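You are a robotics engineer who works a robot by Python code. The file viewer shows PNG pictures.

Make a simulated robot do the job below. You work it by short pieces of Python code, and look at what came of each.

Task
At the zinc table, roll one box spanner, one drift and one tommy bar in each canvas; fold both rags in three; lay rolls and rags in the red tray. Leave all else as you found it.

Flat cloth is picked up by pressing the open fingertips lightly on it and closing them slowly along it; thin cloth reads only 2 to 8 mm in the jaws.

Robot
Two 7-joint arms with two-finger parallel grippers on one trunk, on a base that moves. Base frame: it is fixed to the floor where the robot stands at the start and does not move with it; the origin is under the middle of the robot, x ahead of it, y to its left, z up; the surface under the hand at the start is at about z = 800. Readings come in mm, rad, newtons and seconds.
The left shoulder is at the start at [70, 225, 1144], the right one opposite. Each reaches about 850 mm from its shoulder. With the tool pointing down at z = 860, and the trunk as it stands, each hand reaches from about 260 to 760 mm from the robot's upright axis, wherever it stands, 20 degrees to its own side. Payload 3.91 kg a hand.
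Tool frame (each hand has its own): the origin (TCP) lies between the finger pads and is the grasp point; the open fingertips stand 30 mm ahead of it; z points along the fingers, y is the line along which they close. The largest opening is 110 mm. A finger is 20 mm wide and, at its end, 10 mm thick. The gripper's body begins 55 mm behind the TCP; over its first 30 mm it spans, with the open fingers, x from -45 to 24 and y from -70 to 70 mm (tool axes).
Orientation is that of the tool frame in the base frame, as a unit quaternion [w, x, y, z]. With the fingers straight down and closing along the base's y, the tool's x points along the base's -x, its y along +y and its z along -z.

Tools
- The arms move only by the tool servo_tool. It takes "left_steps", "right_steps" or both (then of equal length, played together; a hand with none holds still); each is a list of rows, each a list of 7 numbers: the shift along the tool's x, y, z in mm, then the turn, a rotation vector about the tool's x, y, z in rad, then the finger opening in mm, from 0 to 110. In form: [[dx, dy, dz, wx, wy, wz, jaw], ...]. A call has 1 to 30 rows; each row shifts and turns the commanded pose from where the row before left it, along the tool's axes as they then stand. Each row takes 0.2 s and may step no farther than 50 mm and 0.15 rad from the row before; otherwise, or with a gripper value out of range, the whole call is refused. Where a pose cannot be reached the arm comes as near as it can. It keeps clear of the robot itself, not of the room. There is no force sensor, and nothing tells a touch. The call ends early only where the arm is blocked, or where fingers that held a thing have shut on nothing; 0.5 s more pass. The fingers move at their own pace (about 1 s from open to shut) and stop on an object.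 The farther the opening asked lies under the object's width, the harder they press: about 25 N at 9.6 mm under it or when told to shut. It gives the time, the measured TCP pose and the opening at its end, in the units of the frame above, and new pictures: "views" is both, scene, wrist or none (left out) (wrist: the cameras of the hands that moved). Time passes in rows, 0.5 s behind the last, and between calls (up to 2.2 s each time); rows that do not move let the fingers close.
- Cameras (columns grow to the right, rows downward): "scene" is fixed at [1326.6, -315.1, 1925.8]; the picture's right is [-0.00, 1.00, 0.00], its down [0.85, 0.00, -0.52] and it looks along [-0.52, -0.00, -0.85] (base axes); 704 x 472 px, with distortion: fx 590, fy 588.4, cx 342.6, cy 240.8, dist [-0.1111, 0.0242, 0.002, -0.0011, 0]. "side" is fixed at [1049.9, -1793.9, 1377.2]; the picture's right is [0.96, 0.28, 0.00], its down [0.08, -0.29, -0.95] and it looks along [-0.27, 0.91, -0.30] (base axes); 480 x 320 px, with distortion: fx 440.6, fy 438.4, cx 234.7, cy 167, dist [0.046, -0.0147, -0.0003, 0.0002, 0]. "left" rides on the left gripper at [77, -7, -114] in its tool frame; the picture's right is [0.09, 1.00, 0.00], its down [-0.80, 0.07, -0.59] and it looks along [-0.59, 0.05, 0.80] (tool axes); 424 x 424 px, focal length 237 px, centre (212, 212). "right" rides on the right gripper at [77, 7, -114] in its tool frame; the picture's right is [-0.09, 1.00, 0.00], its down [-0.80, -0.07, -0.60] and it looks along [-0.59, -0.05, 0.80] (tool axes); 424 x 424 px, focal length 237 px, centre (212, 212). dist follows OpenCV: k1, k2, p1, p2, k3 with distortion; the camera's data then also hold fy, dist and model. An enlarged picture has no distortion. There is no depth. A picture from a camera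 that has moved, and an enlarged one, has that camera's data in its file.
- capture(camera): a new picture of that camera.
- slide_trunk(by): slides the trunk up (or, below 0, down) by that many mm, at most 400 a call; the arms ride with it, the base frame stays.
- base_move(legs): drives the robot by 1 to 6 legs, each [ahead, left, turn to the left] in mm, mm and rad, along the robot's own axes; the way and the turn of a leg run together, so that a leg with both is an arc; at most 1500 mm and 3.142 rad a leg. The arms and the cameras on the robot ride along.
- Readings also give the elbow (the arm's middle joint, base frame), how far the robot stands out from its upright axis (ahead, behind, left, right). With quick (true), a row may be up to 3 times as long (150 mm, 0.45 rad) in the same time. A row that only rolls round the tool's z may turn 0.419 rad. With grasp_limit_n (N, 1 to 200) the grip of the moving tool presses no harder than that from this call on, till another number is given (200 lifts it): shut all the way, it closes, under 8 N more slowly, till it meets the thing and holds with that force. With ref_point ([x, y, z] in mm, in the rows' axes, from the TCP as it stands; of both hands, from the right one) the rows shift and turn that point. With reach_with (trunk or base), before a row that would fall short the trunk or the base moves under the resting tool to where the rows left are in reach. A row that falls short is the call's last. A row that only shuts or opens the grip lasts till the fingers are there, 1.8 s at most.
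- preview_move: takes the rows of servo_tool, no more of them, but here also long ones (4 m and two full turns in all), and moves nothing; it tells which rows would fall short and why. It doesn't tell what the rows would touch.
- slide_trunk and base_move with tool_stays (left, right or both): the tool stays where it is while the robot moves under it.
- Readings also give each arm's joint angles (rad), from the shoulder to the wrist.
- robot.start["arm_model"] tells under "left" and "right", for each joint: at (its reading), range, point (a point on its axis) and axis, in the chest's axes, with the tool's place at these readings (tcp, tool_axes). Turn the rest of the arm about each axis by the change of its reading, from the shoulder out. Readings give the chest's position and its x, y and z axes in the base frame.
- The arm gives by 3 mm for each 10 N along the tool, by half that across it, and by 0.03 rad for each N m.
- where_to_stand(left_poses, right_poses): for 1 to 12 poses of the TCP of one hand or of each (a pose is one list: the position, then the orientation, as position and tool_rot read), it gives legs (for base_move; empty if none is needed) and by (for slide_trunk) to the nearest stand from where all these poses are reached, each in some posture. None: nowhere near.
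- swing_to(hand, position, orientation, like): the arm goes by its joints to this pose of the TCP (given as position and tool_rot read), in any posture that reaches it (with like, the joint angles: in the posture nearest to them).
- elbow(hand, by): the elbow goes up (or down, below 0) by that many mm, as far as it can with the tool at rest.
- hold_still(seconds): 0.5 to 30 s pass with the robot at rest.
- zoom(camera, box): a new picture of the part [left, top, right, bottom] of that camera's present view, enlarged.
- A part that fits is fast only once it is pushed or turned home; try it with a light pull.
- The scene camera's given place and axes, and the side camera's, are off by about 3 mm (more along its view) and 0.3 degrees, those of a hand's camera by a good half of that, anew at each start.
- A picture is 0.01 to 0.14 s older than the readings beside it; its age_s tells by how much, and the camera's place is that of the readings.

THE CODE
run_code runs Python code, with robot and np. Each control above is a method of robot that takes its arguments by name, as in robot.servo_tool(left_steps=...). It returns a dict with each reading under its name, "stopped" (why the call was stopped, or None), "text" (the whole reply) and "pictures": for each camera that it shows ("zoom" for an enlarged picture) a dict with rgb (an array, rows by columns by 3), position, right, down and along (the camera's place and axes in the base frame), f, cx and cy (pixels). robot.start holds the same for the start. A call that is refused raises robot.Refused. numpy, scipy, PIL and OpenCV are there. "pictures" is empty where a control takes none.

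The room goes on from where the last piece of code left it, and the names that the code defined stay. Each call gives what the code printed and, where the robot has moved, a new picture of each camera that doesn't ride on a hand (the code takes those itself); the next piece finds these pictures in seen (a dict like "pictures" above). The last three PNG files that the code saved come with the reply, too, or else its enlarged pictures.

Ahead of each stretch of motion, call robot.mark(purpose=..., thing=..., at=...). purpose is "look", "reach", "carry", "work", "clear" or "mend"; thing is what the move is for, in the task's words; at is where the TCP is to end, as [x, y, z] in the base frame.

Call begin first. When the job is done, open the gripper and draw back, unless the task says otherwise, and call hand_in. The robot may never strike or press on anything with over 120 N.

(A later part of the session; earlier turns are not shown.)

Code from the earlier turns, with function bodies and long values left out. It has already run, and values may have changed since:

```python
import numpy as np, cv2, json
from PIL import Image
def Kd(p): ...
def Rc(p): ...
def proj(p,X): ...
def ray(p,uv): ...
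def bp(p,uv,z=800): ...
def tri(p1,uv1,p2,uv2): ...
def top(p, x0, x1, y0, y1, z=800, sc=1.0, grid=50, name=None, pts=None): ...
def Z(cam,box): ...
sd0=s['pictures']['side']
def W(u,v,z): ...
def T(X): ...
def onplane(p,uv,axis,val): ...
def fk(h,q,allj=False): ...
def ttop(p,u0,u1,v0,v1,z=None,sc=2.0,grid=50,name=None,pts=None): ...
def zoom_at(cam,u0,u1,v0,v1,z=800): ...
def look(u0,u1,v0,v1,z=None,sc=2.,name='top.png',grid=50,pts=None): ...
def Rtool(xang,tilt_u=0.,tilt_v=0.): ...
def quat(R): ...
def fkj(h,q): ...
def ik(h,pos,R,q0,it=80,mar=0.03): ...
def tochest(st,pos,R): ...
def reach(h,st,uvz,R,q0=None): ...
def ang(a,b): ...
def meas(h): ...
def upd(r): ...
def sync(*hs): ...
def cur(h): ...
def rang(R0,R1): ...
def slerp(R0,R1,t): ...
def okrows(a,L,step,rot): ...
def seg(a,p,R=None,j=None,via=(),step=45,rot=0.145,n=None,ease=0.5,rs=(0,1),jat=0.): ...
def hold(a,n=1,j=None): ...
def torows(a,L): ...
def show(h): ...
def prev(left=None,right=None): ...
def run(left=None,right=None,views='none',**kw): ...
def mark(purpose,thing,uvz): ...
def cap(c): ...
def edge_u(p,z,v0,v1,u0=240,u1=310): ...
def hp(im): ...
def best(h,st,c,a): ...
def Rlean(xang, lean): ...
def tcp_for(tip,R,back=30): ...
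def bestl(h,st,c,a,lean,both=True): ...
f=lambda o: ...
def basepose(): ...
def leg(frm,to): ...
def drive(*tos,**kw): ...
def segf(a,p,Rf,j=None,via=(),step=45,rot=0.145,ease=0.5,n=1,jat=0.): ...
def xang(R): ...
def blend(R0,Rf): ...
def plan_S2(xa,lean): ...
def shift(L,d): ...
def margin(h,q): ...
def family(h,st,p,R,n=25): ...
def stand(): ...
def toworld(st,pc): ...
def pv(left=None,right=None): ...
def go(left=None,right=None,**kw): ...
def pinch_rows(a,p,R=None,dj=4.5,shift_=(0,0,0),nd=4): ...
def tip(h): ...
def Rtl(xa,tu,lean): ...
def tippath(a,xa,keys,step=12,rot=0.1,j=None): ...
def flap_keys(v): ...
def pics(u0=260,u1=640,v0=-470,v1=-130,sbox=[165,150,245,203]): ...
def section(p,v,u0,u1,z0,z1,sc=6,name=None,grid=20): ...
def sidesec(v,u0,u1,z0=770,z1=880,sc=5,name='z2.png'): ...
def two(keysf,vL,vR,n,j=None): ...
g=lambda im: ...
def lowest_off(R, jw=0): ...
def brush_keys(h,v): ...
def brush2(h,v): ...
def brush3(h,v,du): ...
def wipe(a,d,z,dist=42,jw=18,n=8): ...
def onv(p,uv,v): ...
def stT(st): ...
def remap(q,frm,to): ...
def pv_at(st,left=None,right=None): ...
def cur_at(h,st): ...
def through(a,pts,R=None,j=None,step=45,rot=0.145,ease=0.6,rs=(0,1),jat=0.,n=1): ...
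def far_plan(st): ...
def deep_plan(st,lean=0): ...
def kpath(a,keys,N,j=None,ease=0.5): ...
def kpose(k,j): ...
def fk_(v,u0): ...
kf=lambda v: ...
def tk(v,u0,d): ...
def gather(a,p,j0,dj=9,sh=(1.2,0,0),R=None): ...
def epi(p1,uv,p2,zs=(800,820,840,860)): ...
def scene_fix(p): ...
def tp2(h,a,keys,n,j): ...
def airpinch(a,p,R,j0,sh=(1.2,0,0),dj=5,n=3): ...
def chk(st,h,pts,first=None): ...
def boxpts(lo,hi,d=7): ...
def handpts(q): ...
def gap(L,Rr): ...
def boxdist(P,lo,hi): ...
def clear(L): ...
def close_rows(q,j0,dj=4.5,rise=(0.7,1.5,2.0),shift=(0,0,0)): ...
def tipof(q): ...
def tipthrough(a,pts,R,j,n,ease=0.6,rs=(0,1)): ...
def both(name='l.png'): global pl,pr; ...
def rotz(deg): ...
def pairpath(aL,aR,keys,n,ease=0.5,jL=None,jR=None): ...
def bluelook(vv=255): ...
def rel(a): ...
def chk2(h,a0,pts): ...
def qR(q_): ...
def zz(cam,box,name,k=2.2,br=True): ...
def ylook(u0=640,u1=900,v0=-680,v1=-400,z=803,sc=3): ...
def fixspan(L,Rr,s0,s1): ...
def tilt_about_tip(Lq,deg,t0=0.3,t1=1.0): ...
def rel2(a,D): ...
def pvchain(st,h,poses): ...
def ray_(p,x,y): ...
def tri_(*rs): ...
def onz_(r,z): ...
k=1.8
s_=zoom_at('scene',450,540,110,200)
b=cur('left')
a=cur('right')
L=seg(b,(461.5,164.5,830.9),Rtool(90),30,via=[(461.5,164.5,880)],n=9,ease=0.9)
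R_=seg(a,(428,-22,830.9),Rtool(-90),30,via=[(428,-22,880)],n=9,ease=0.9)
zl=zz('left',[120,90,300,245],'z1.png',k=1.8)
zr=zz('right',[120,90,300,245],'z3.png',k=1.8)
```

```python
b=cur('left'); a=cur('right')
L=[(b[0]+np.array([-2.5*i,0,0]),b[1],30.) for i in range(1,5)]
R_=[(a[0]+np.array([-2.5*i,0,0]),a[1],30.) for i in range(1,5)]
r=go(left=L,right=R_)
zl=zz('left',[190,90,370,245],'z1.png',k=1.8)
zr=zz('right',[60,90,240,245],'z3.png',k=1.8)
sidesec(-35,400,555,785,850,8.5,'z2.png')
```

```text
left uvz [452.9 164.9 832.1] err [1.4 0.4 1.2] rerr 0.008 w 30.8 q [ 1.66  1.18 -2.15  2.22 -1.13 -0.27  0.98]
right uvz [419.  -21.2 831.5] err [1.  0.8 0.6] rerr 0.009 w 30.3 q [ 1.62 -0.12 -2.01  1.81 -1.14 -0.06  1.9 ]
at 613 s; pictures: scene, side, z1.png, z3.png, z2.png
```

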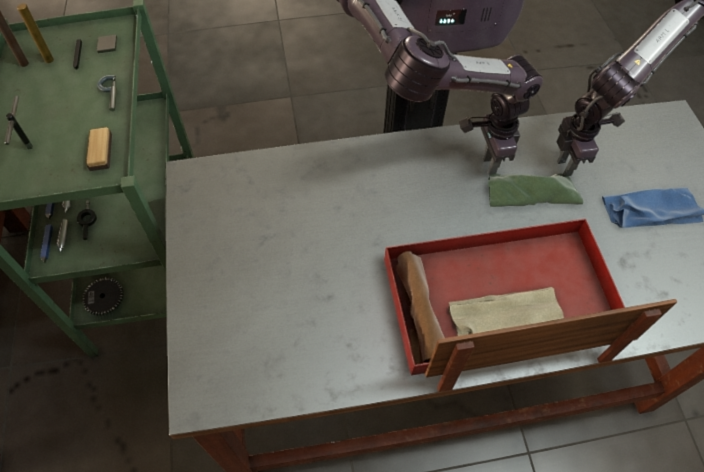

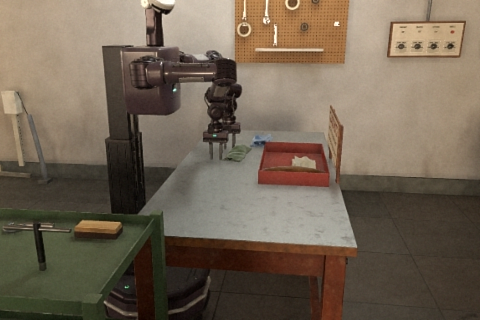

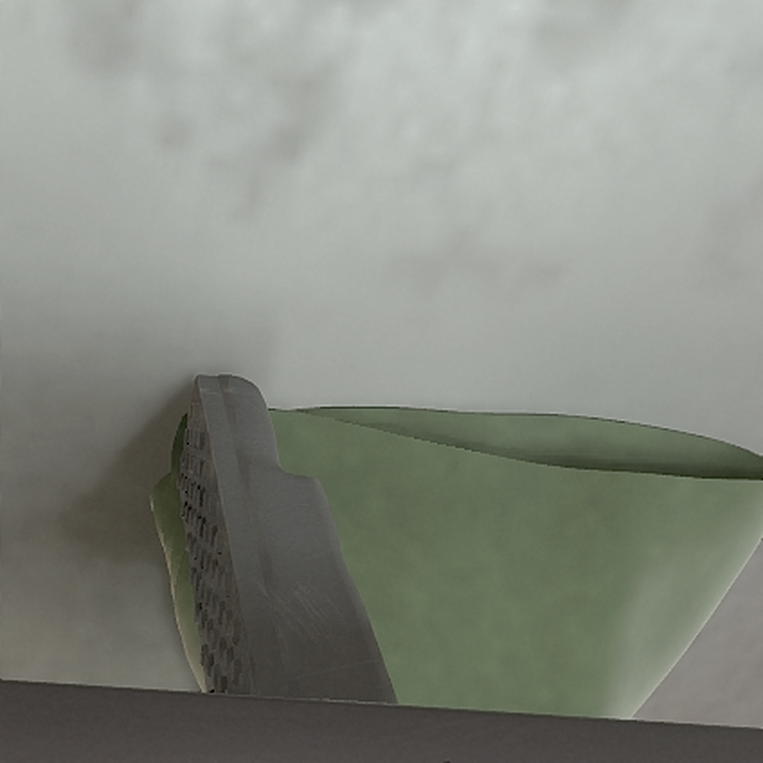

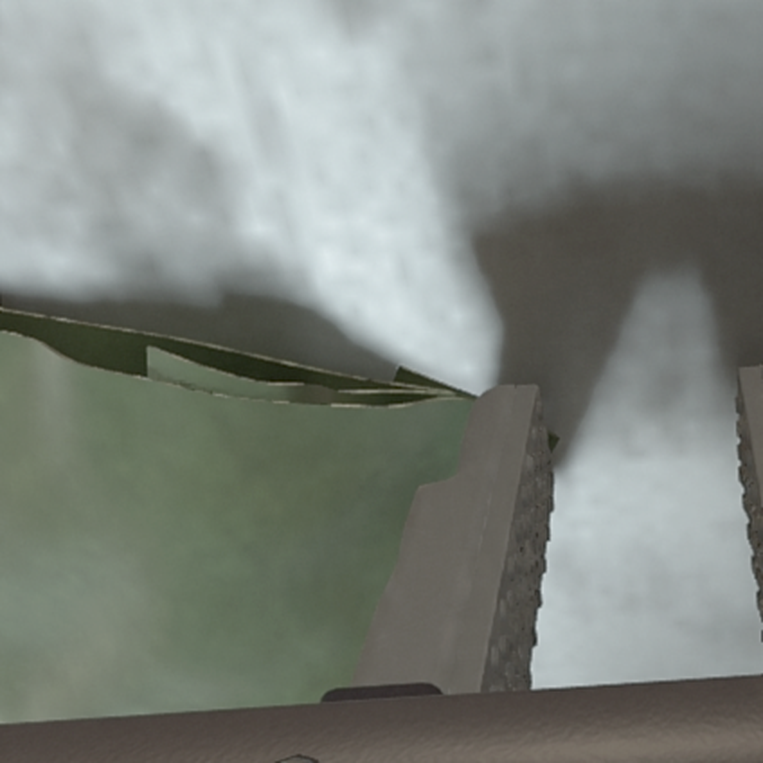

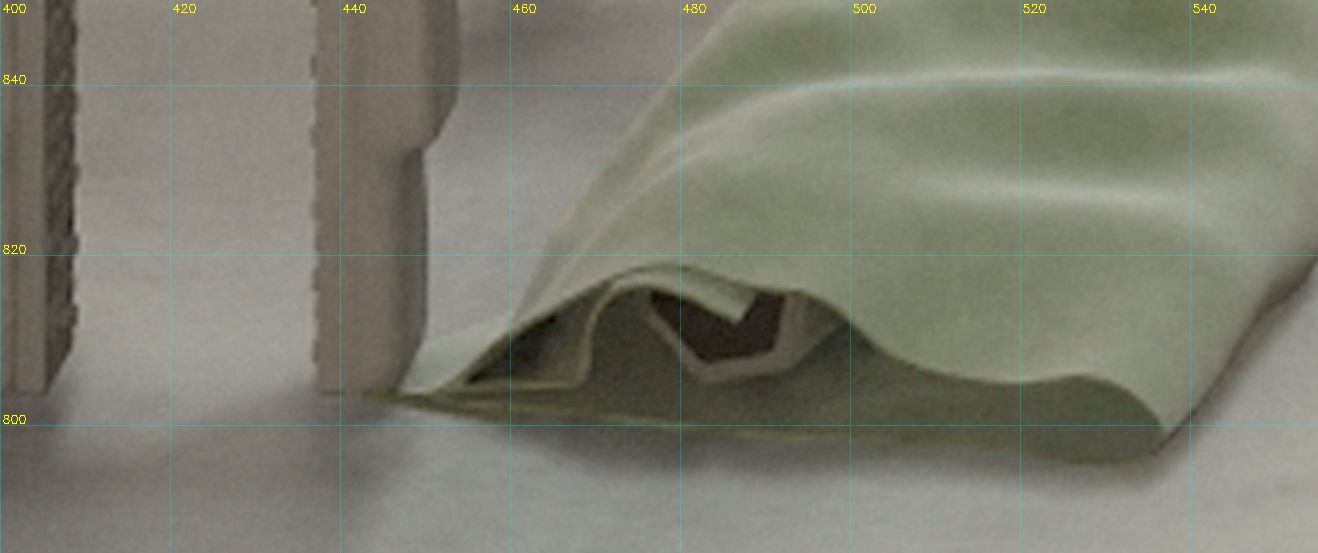

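```python
b=cur('left'); a=cur('right')
L=[(b[0]+np.array([-2.5*i,0,0.7]),b[1],30.) for i in range(1,6)]
R_=[(a[0]+np.array([-2.5*i,0,0.25]),a[1],30.) for i in range(1,6)]
r=go(left=L,right=R_)
zl=zz('left',[190,90,370,245],'z1.png',k=1.8)
zr=zz('right',[60,90,240,245],'z3.png',k=1.8)
sidesec(-35,400,555,785,850,8.5,'z2.png')
```

```text
left uvz [439.1 165.  832.3] err [0.1 0.5 0.7] rerr 0.006 w 30.7 q [ 1.65  1.2  -2.16  2.26 -1.14 -0.3   0.99]
right uvz [405.9 -20.8 831.4] err [0.4 1.2 0.2] rerr 0.008 w 30.2 q [ 1.61 -0.13 -2.    1.84 -1.14 -0.08  1.93]
at 616 s; pictures: scene, side, z1.png, z3.png, z2.png
```

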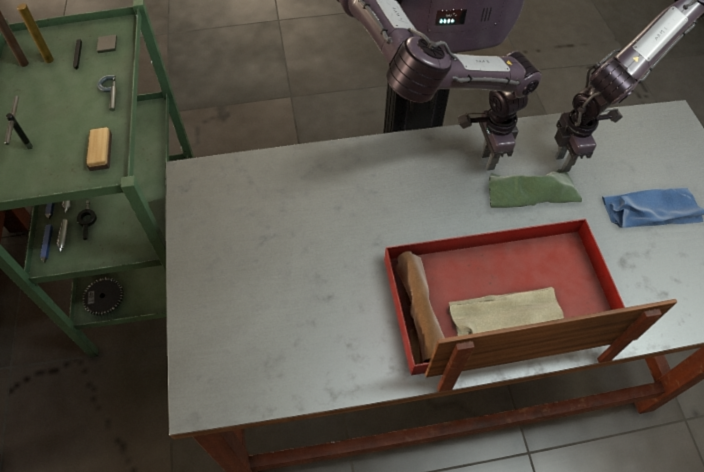

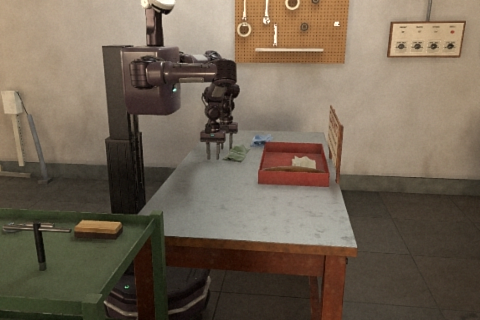

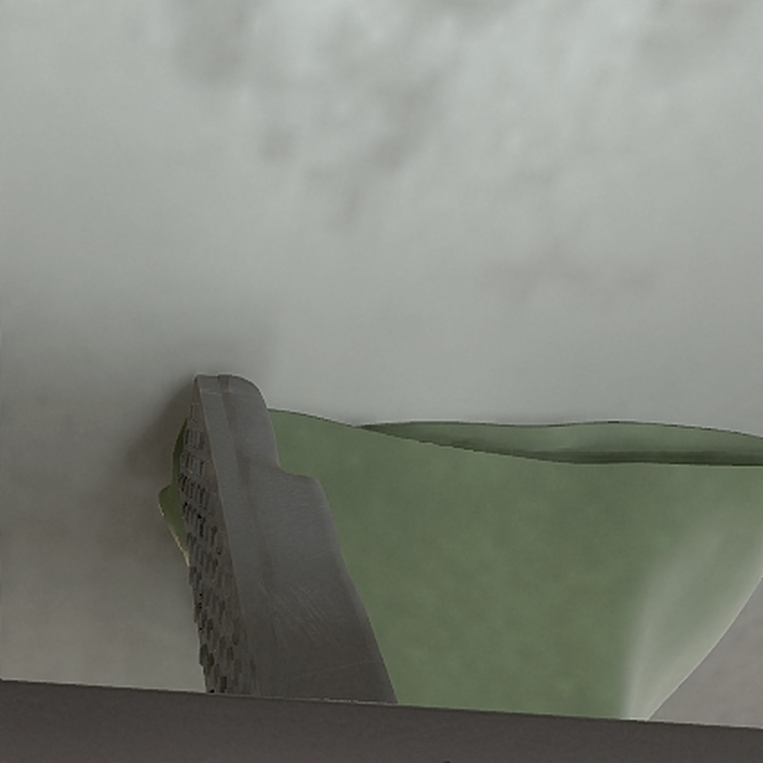

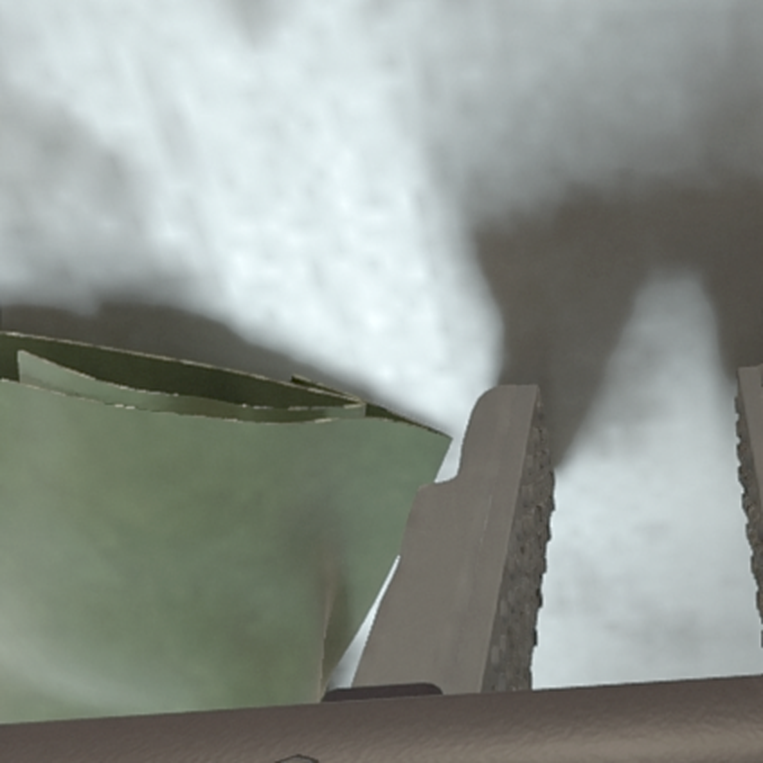

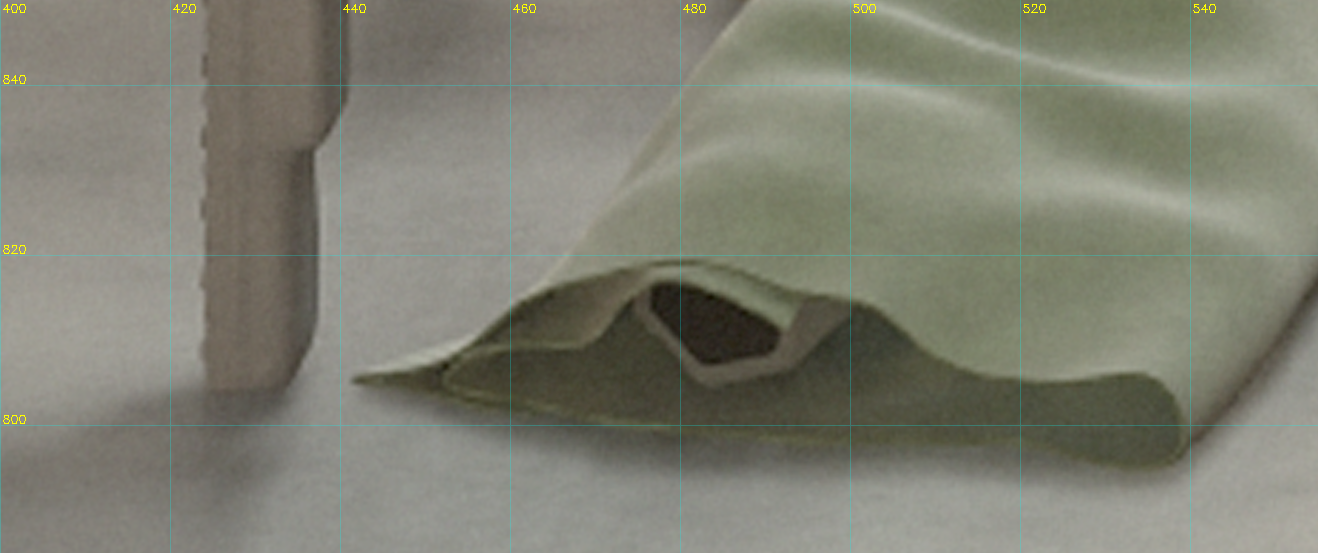

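```python
ylook(410,600,-80,210,z=810,sc=4.6)
sidesec(60,420,600,785,880,7.3,'z2.png')
zl=zz('left',[200,100,424,245],'z1.png',k=2.2)
```

```text
at 616 s; pictures: top.png, z2.png, z1.png
```

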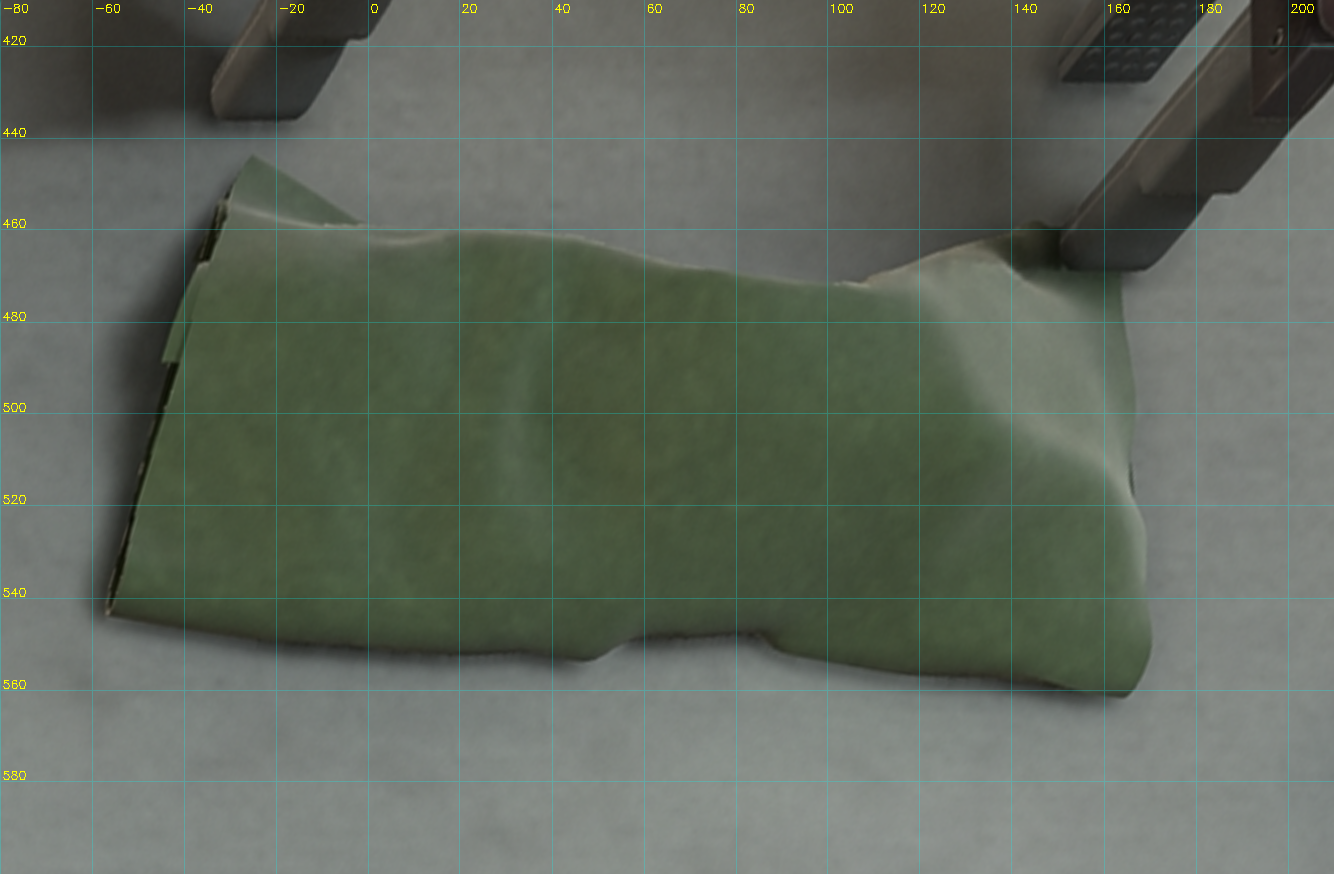

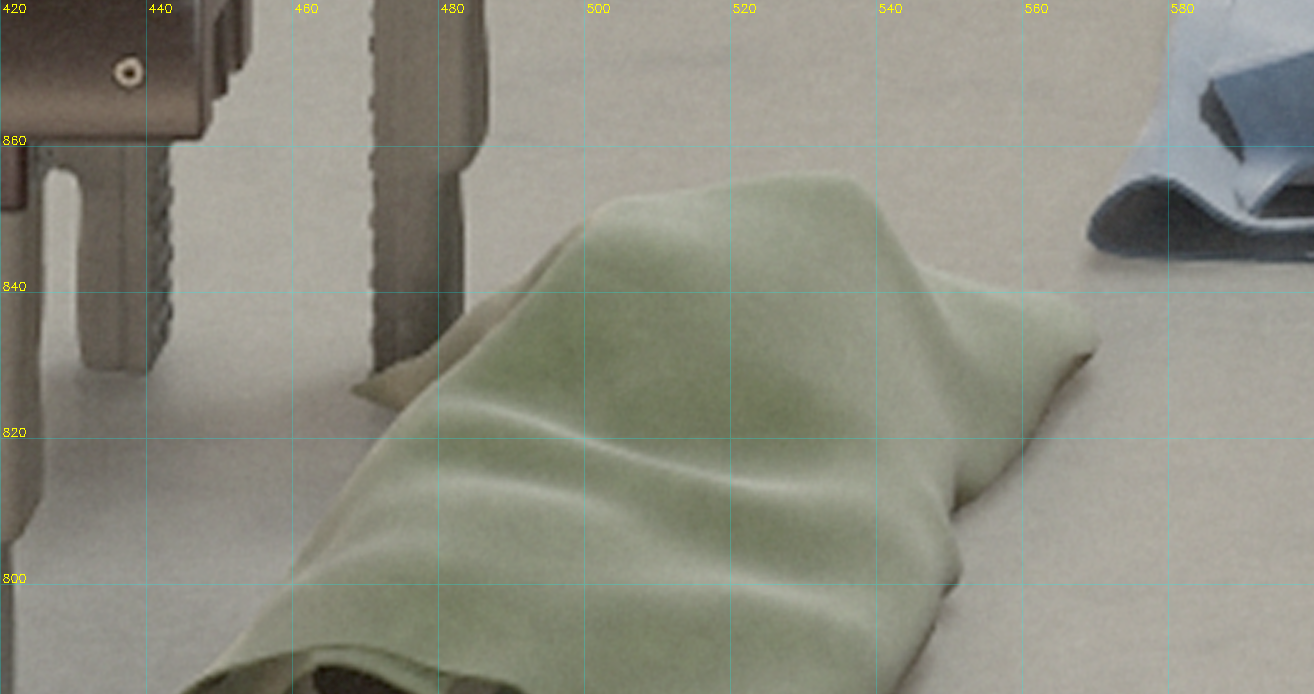

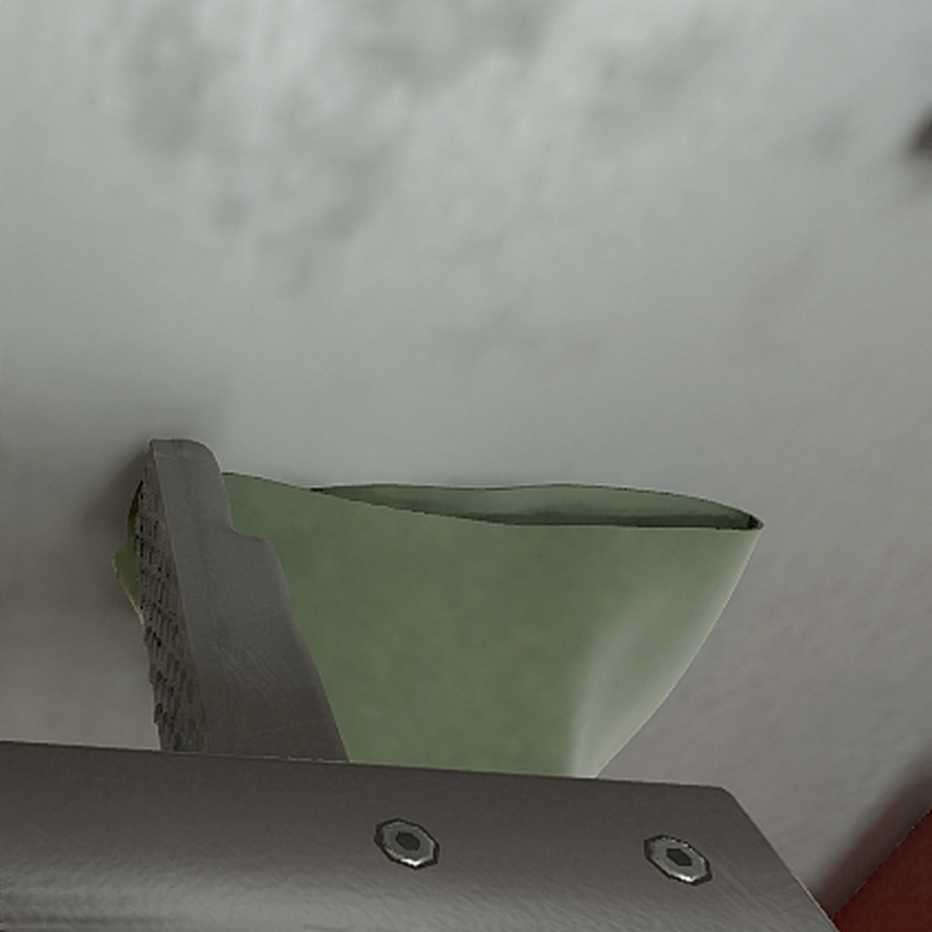

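```python
b=cur('left'); a=cur('right')
R_=through(a,[(409,-22.5,840),(421,-23,842),(424.3,-23,830.5)],a[1],30,n=7,ease=0.8)
R_+=hold(R_[-1],1)
L=hold(b,len(R_))
q=R_[-1]
R_+=[(q[0]+np.array([-2.7*i,-0.2*i,0]),q[1],30.) for i in range(1,9)]
L+=[(b[0]+np.array([-1.8*i,0.2*i,-0.2]),b[1],30.) for i in range(1,9)]
r=go(left=L,right=R_)
zl=zz('left',[200,100,424,245],'z1.png',k=2.2)
ylook(400,590,-80,210,z=810,sc=4.6)
sidesec(-35,400,555,785,850,8.5,'z2.png')
```

```text
left uvz [425.1 166.7 832.1] err [0.5 0.6 0.7] rerr 0.004 w 30.7 q [ 1.64  1.23 -2.17  2.3  -1.14 -0.33  0.99]
right uvz [402.5 -23.9 830.7] err [-0.2  0.7  0.2] rerr 0.008 w 30.2 q [ 1.6  -0.13 -2.01  1.85 -1.14 -0.09  1.94]
at 621 s; pictures: scene, side, z1.png, top.png, z2.png
```

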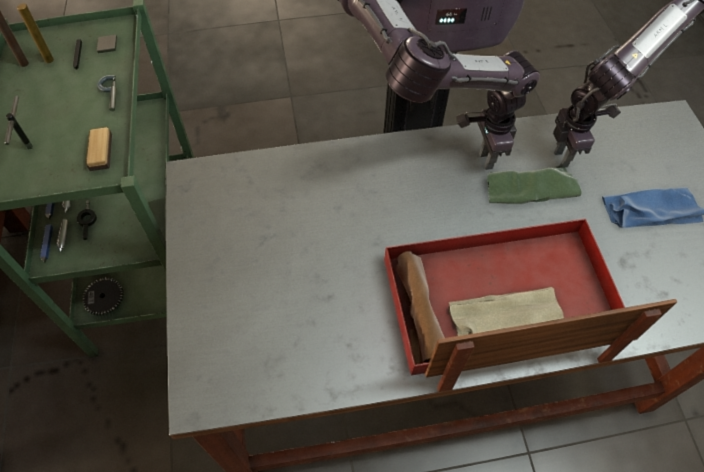

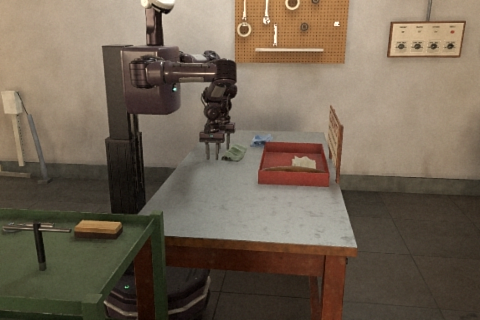

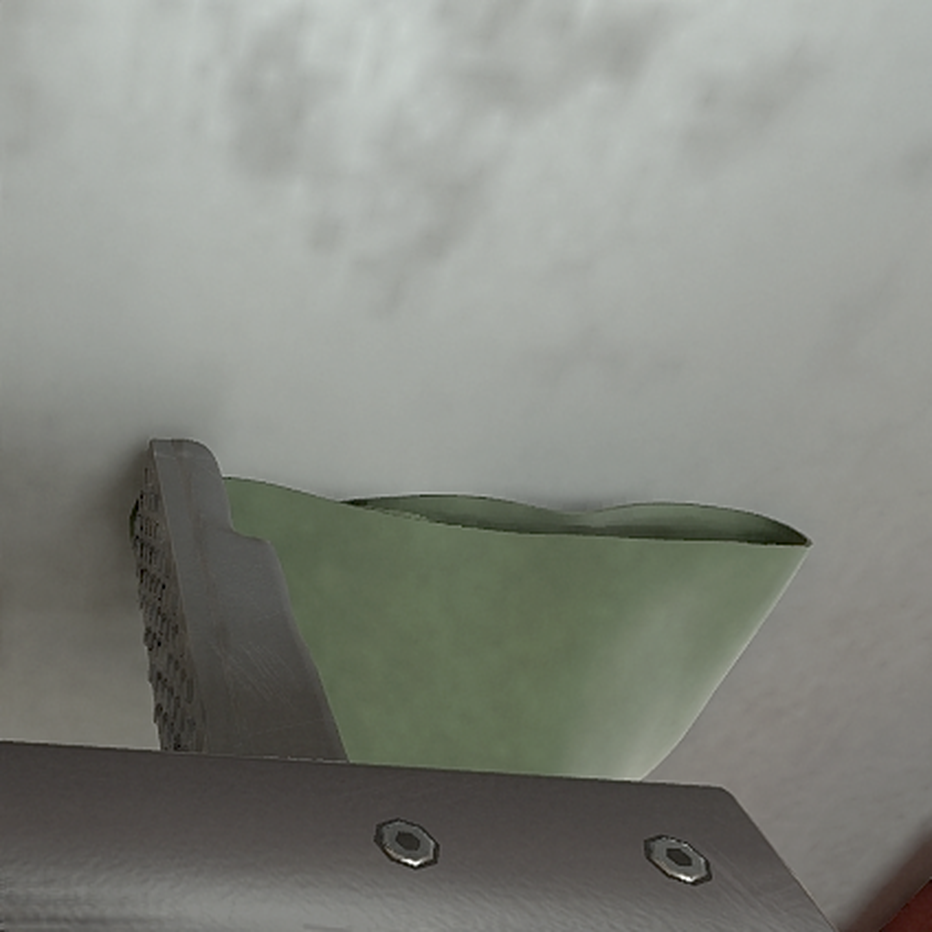

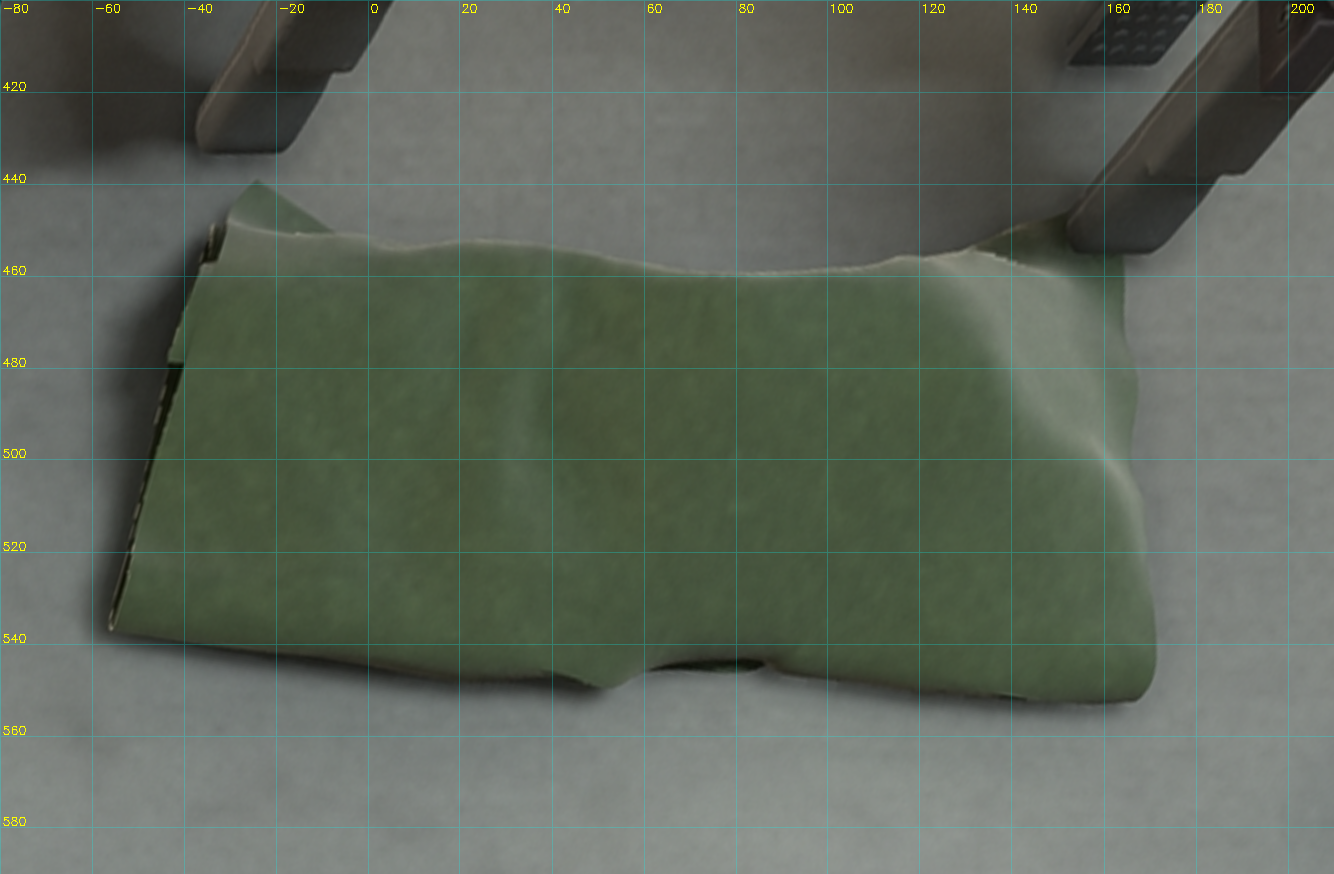

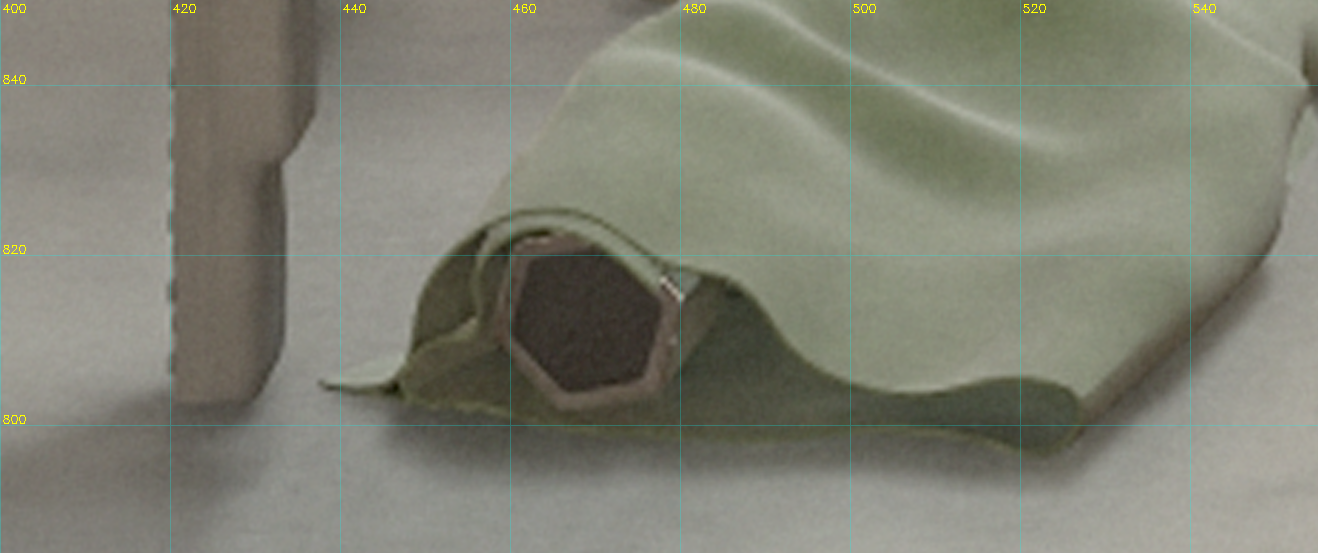

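```python
b=cur('left'); a=cur('right')
L=through(b,[(425,166,840),(434,163,850)],b[1],34,n=4,ease=0.6)
R_=through(a,[(403,-24,845),(425,-25,880)],a[1],34,n=4,ease=0.6)
r=go(left=L,right=R_)
zl=zz('left',[150,100,374,245],'z1.png',k=2.2)
ylook(400,590,-80,210,z=806,sc=4.6)
ttop(zl,410,570,90,200,803,8,10,'z2.png')
im=np.array(Image.open('z2.png').convert('RGB')).astype(float); Image.fromarray(np.clip((im/255)**0.8*380,0,255).astype('uint8')).save('z2.png')
```

```text
left uvz [434.  163.6 850. ] err [-0.   0.6  0. ] rerr 0.006 w 33.5 q [ 1.68  1.23 -2.13  2.31 -1.19 -0.27  1.02]
right uvz [425.5 -25.2 879.3] err [ 0.5 -0.2 -0.7] rerr 0.007 w 34.2 q [ 1.69 -0.06 -1.9   1.88 -1.21  0.01  1.92]
at 623 s; pictures: scene, side, z1.png, top.png, z2.png
```

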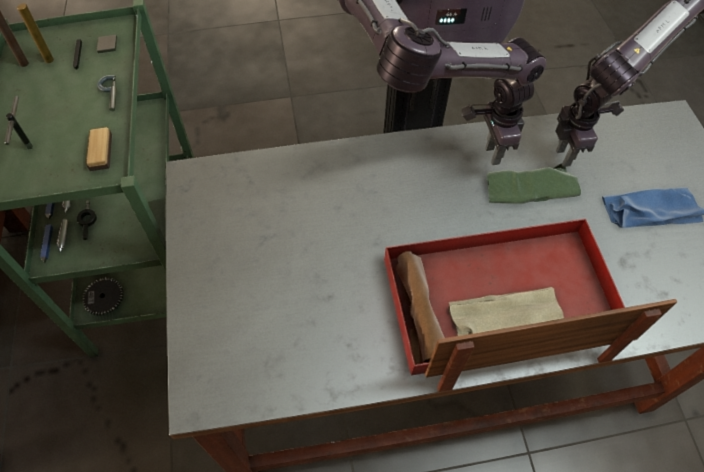

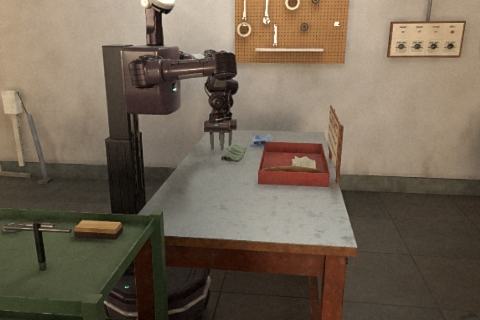

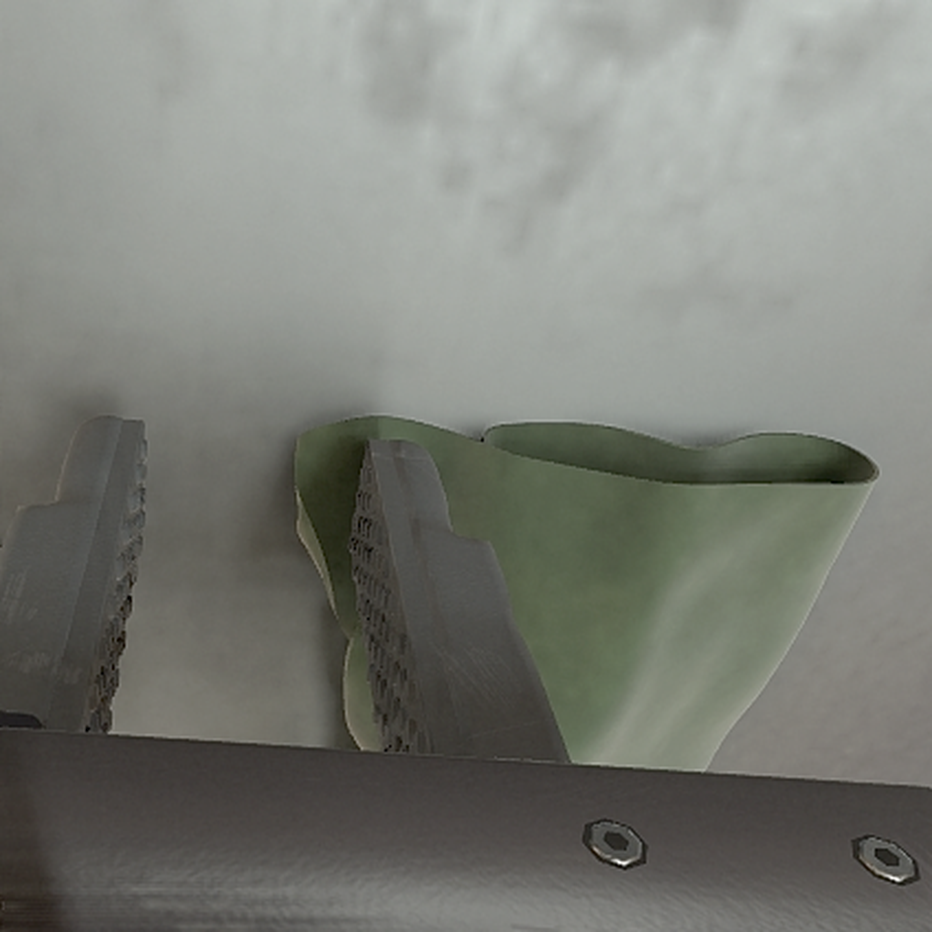

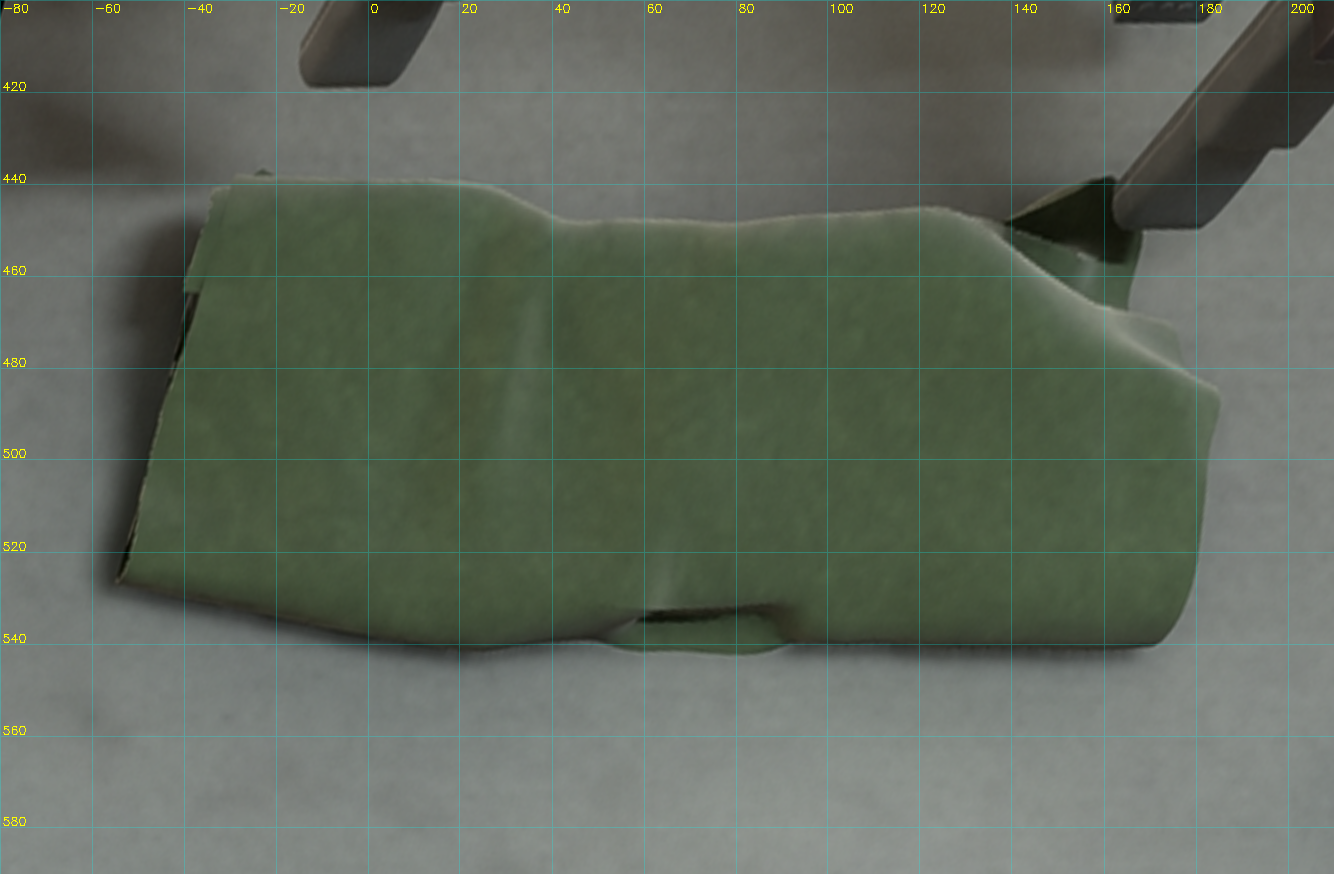

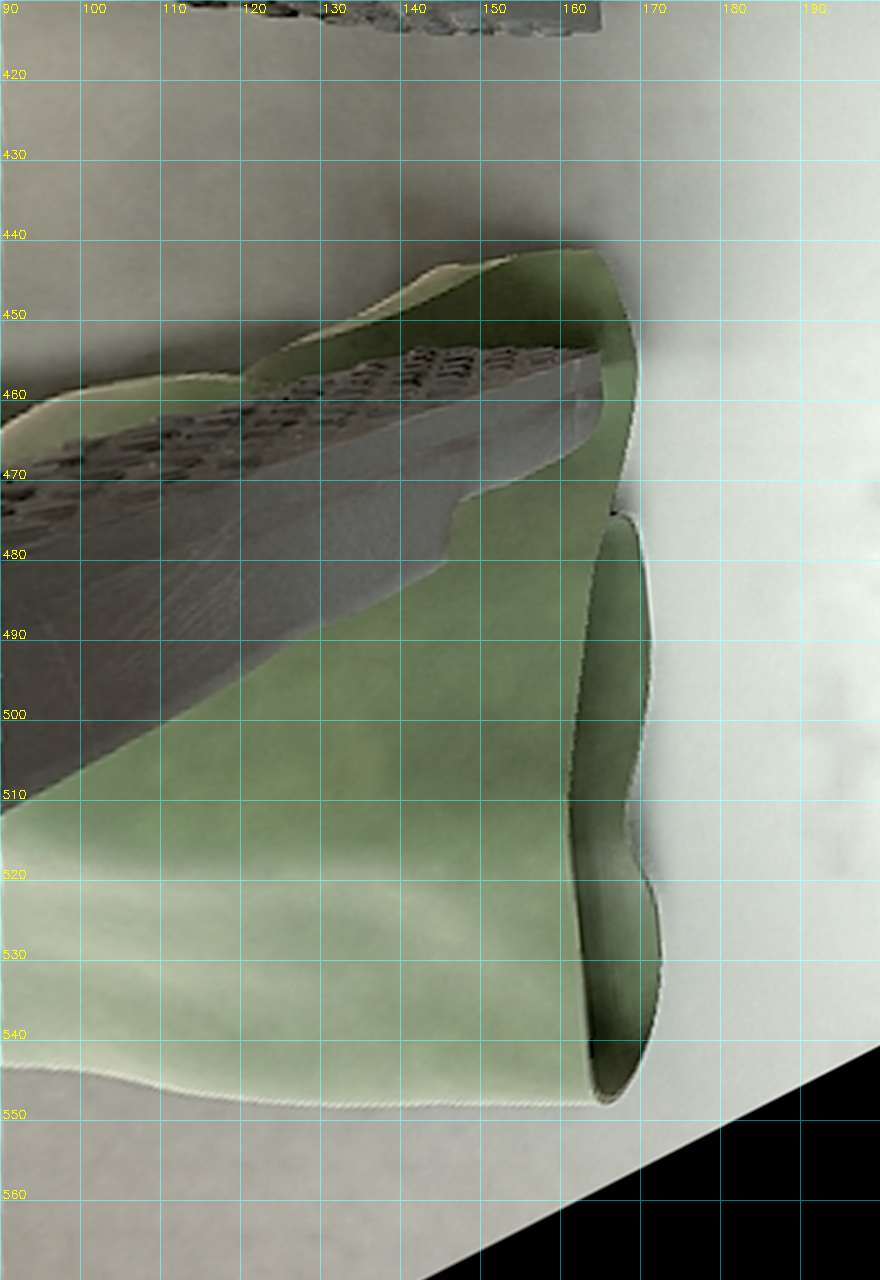

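```python
b=cur('left')
L=through(b,[(444,158,846),(445.5,157,830.5)],b[1],28,n=5,ease=0.8); q=L[-1]
L+=hold(q,1)+close_rows(q,28,dj=4.5,rise=(0.3,0.6,0.8),shift=(-3,0,0))
r=go(left=L)
assert r['left_width']>1.2
b=cur('left')
L=through(b,[(441,157,845),(444,157,868)],b[1],1.0,n=7,ease=0.7)
r=go(left=L)
zl=zz('left',[120,80,374,245],'z1.png',k=2.2)
ylook(400,590,-80,210,z=810,sc=4.6)
sidesec(-35,400,555,785,900,7,'z2.png')
```

```text
left uvz [443.4 157.2 831.6] err [0.8 0.2 0.3] rerr 0.008 w 2.9 q [ 1.62  1.16 -2.13  2.24 -1.14 -0.29  1.02]
left uvz [443.9 157.6 868.1] err [-0.1  0.6  0.1] rerr 0.008 w 2.6 q [ 1.7   1.2  -2.07  2.31 -1.26 -0.22  1.08]
at 629 s; pictures: scene, side, z1.png, top.png, z2.png
```

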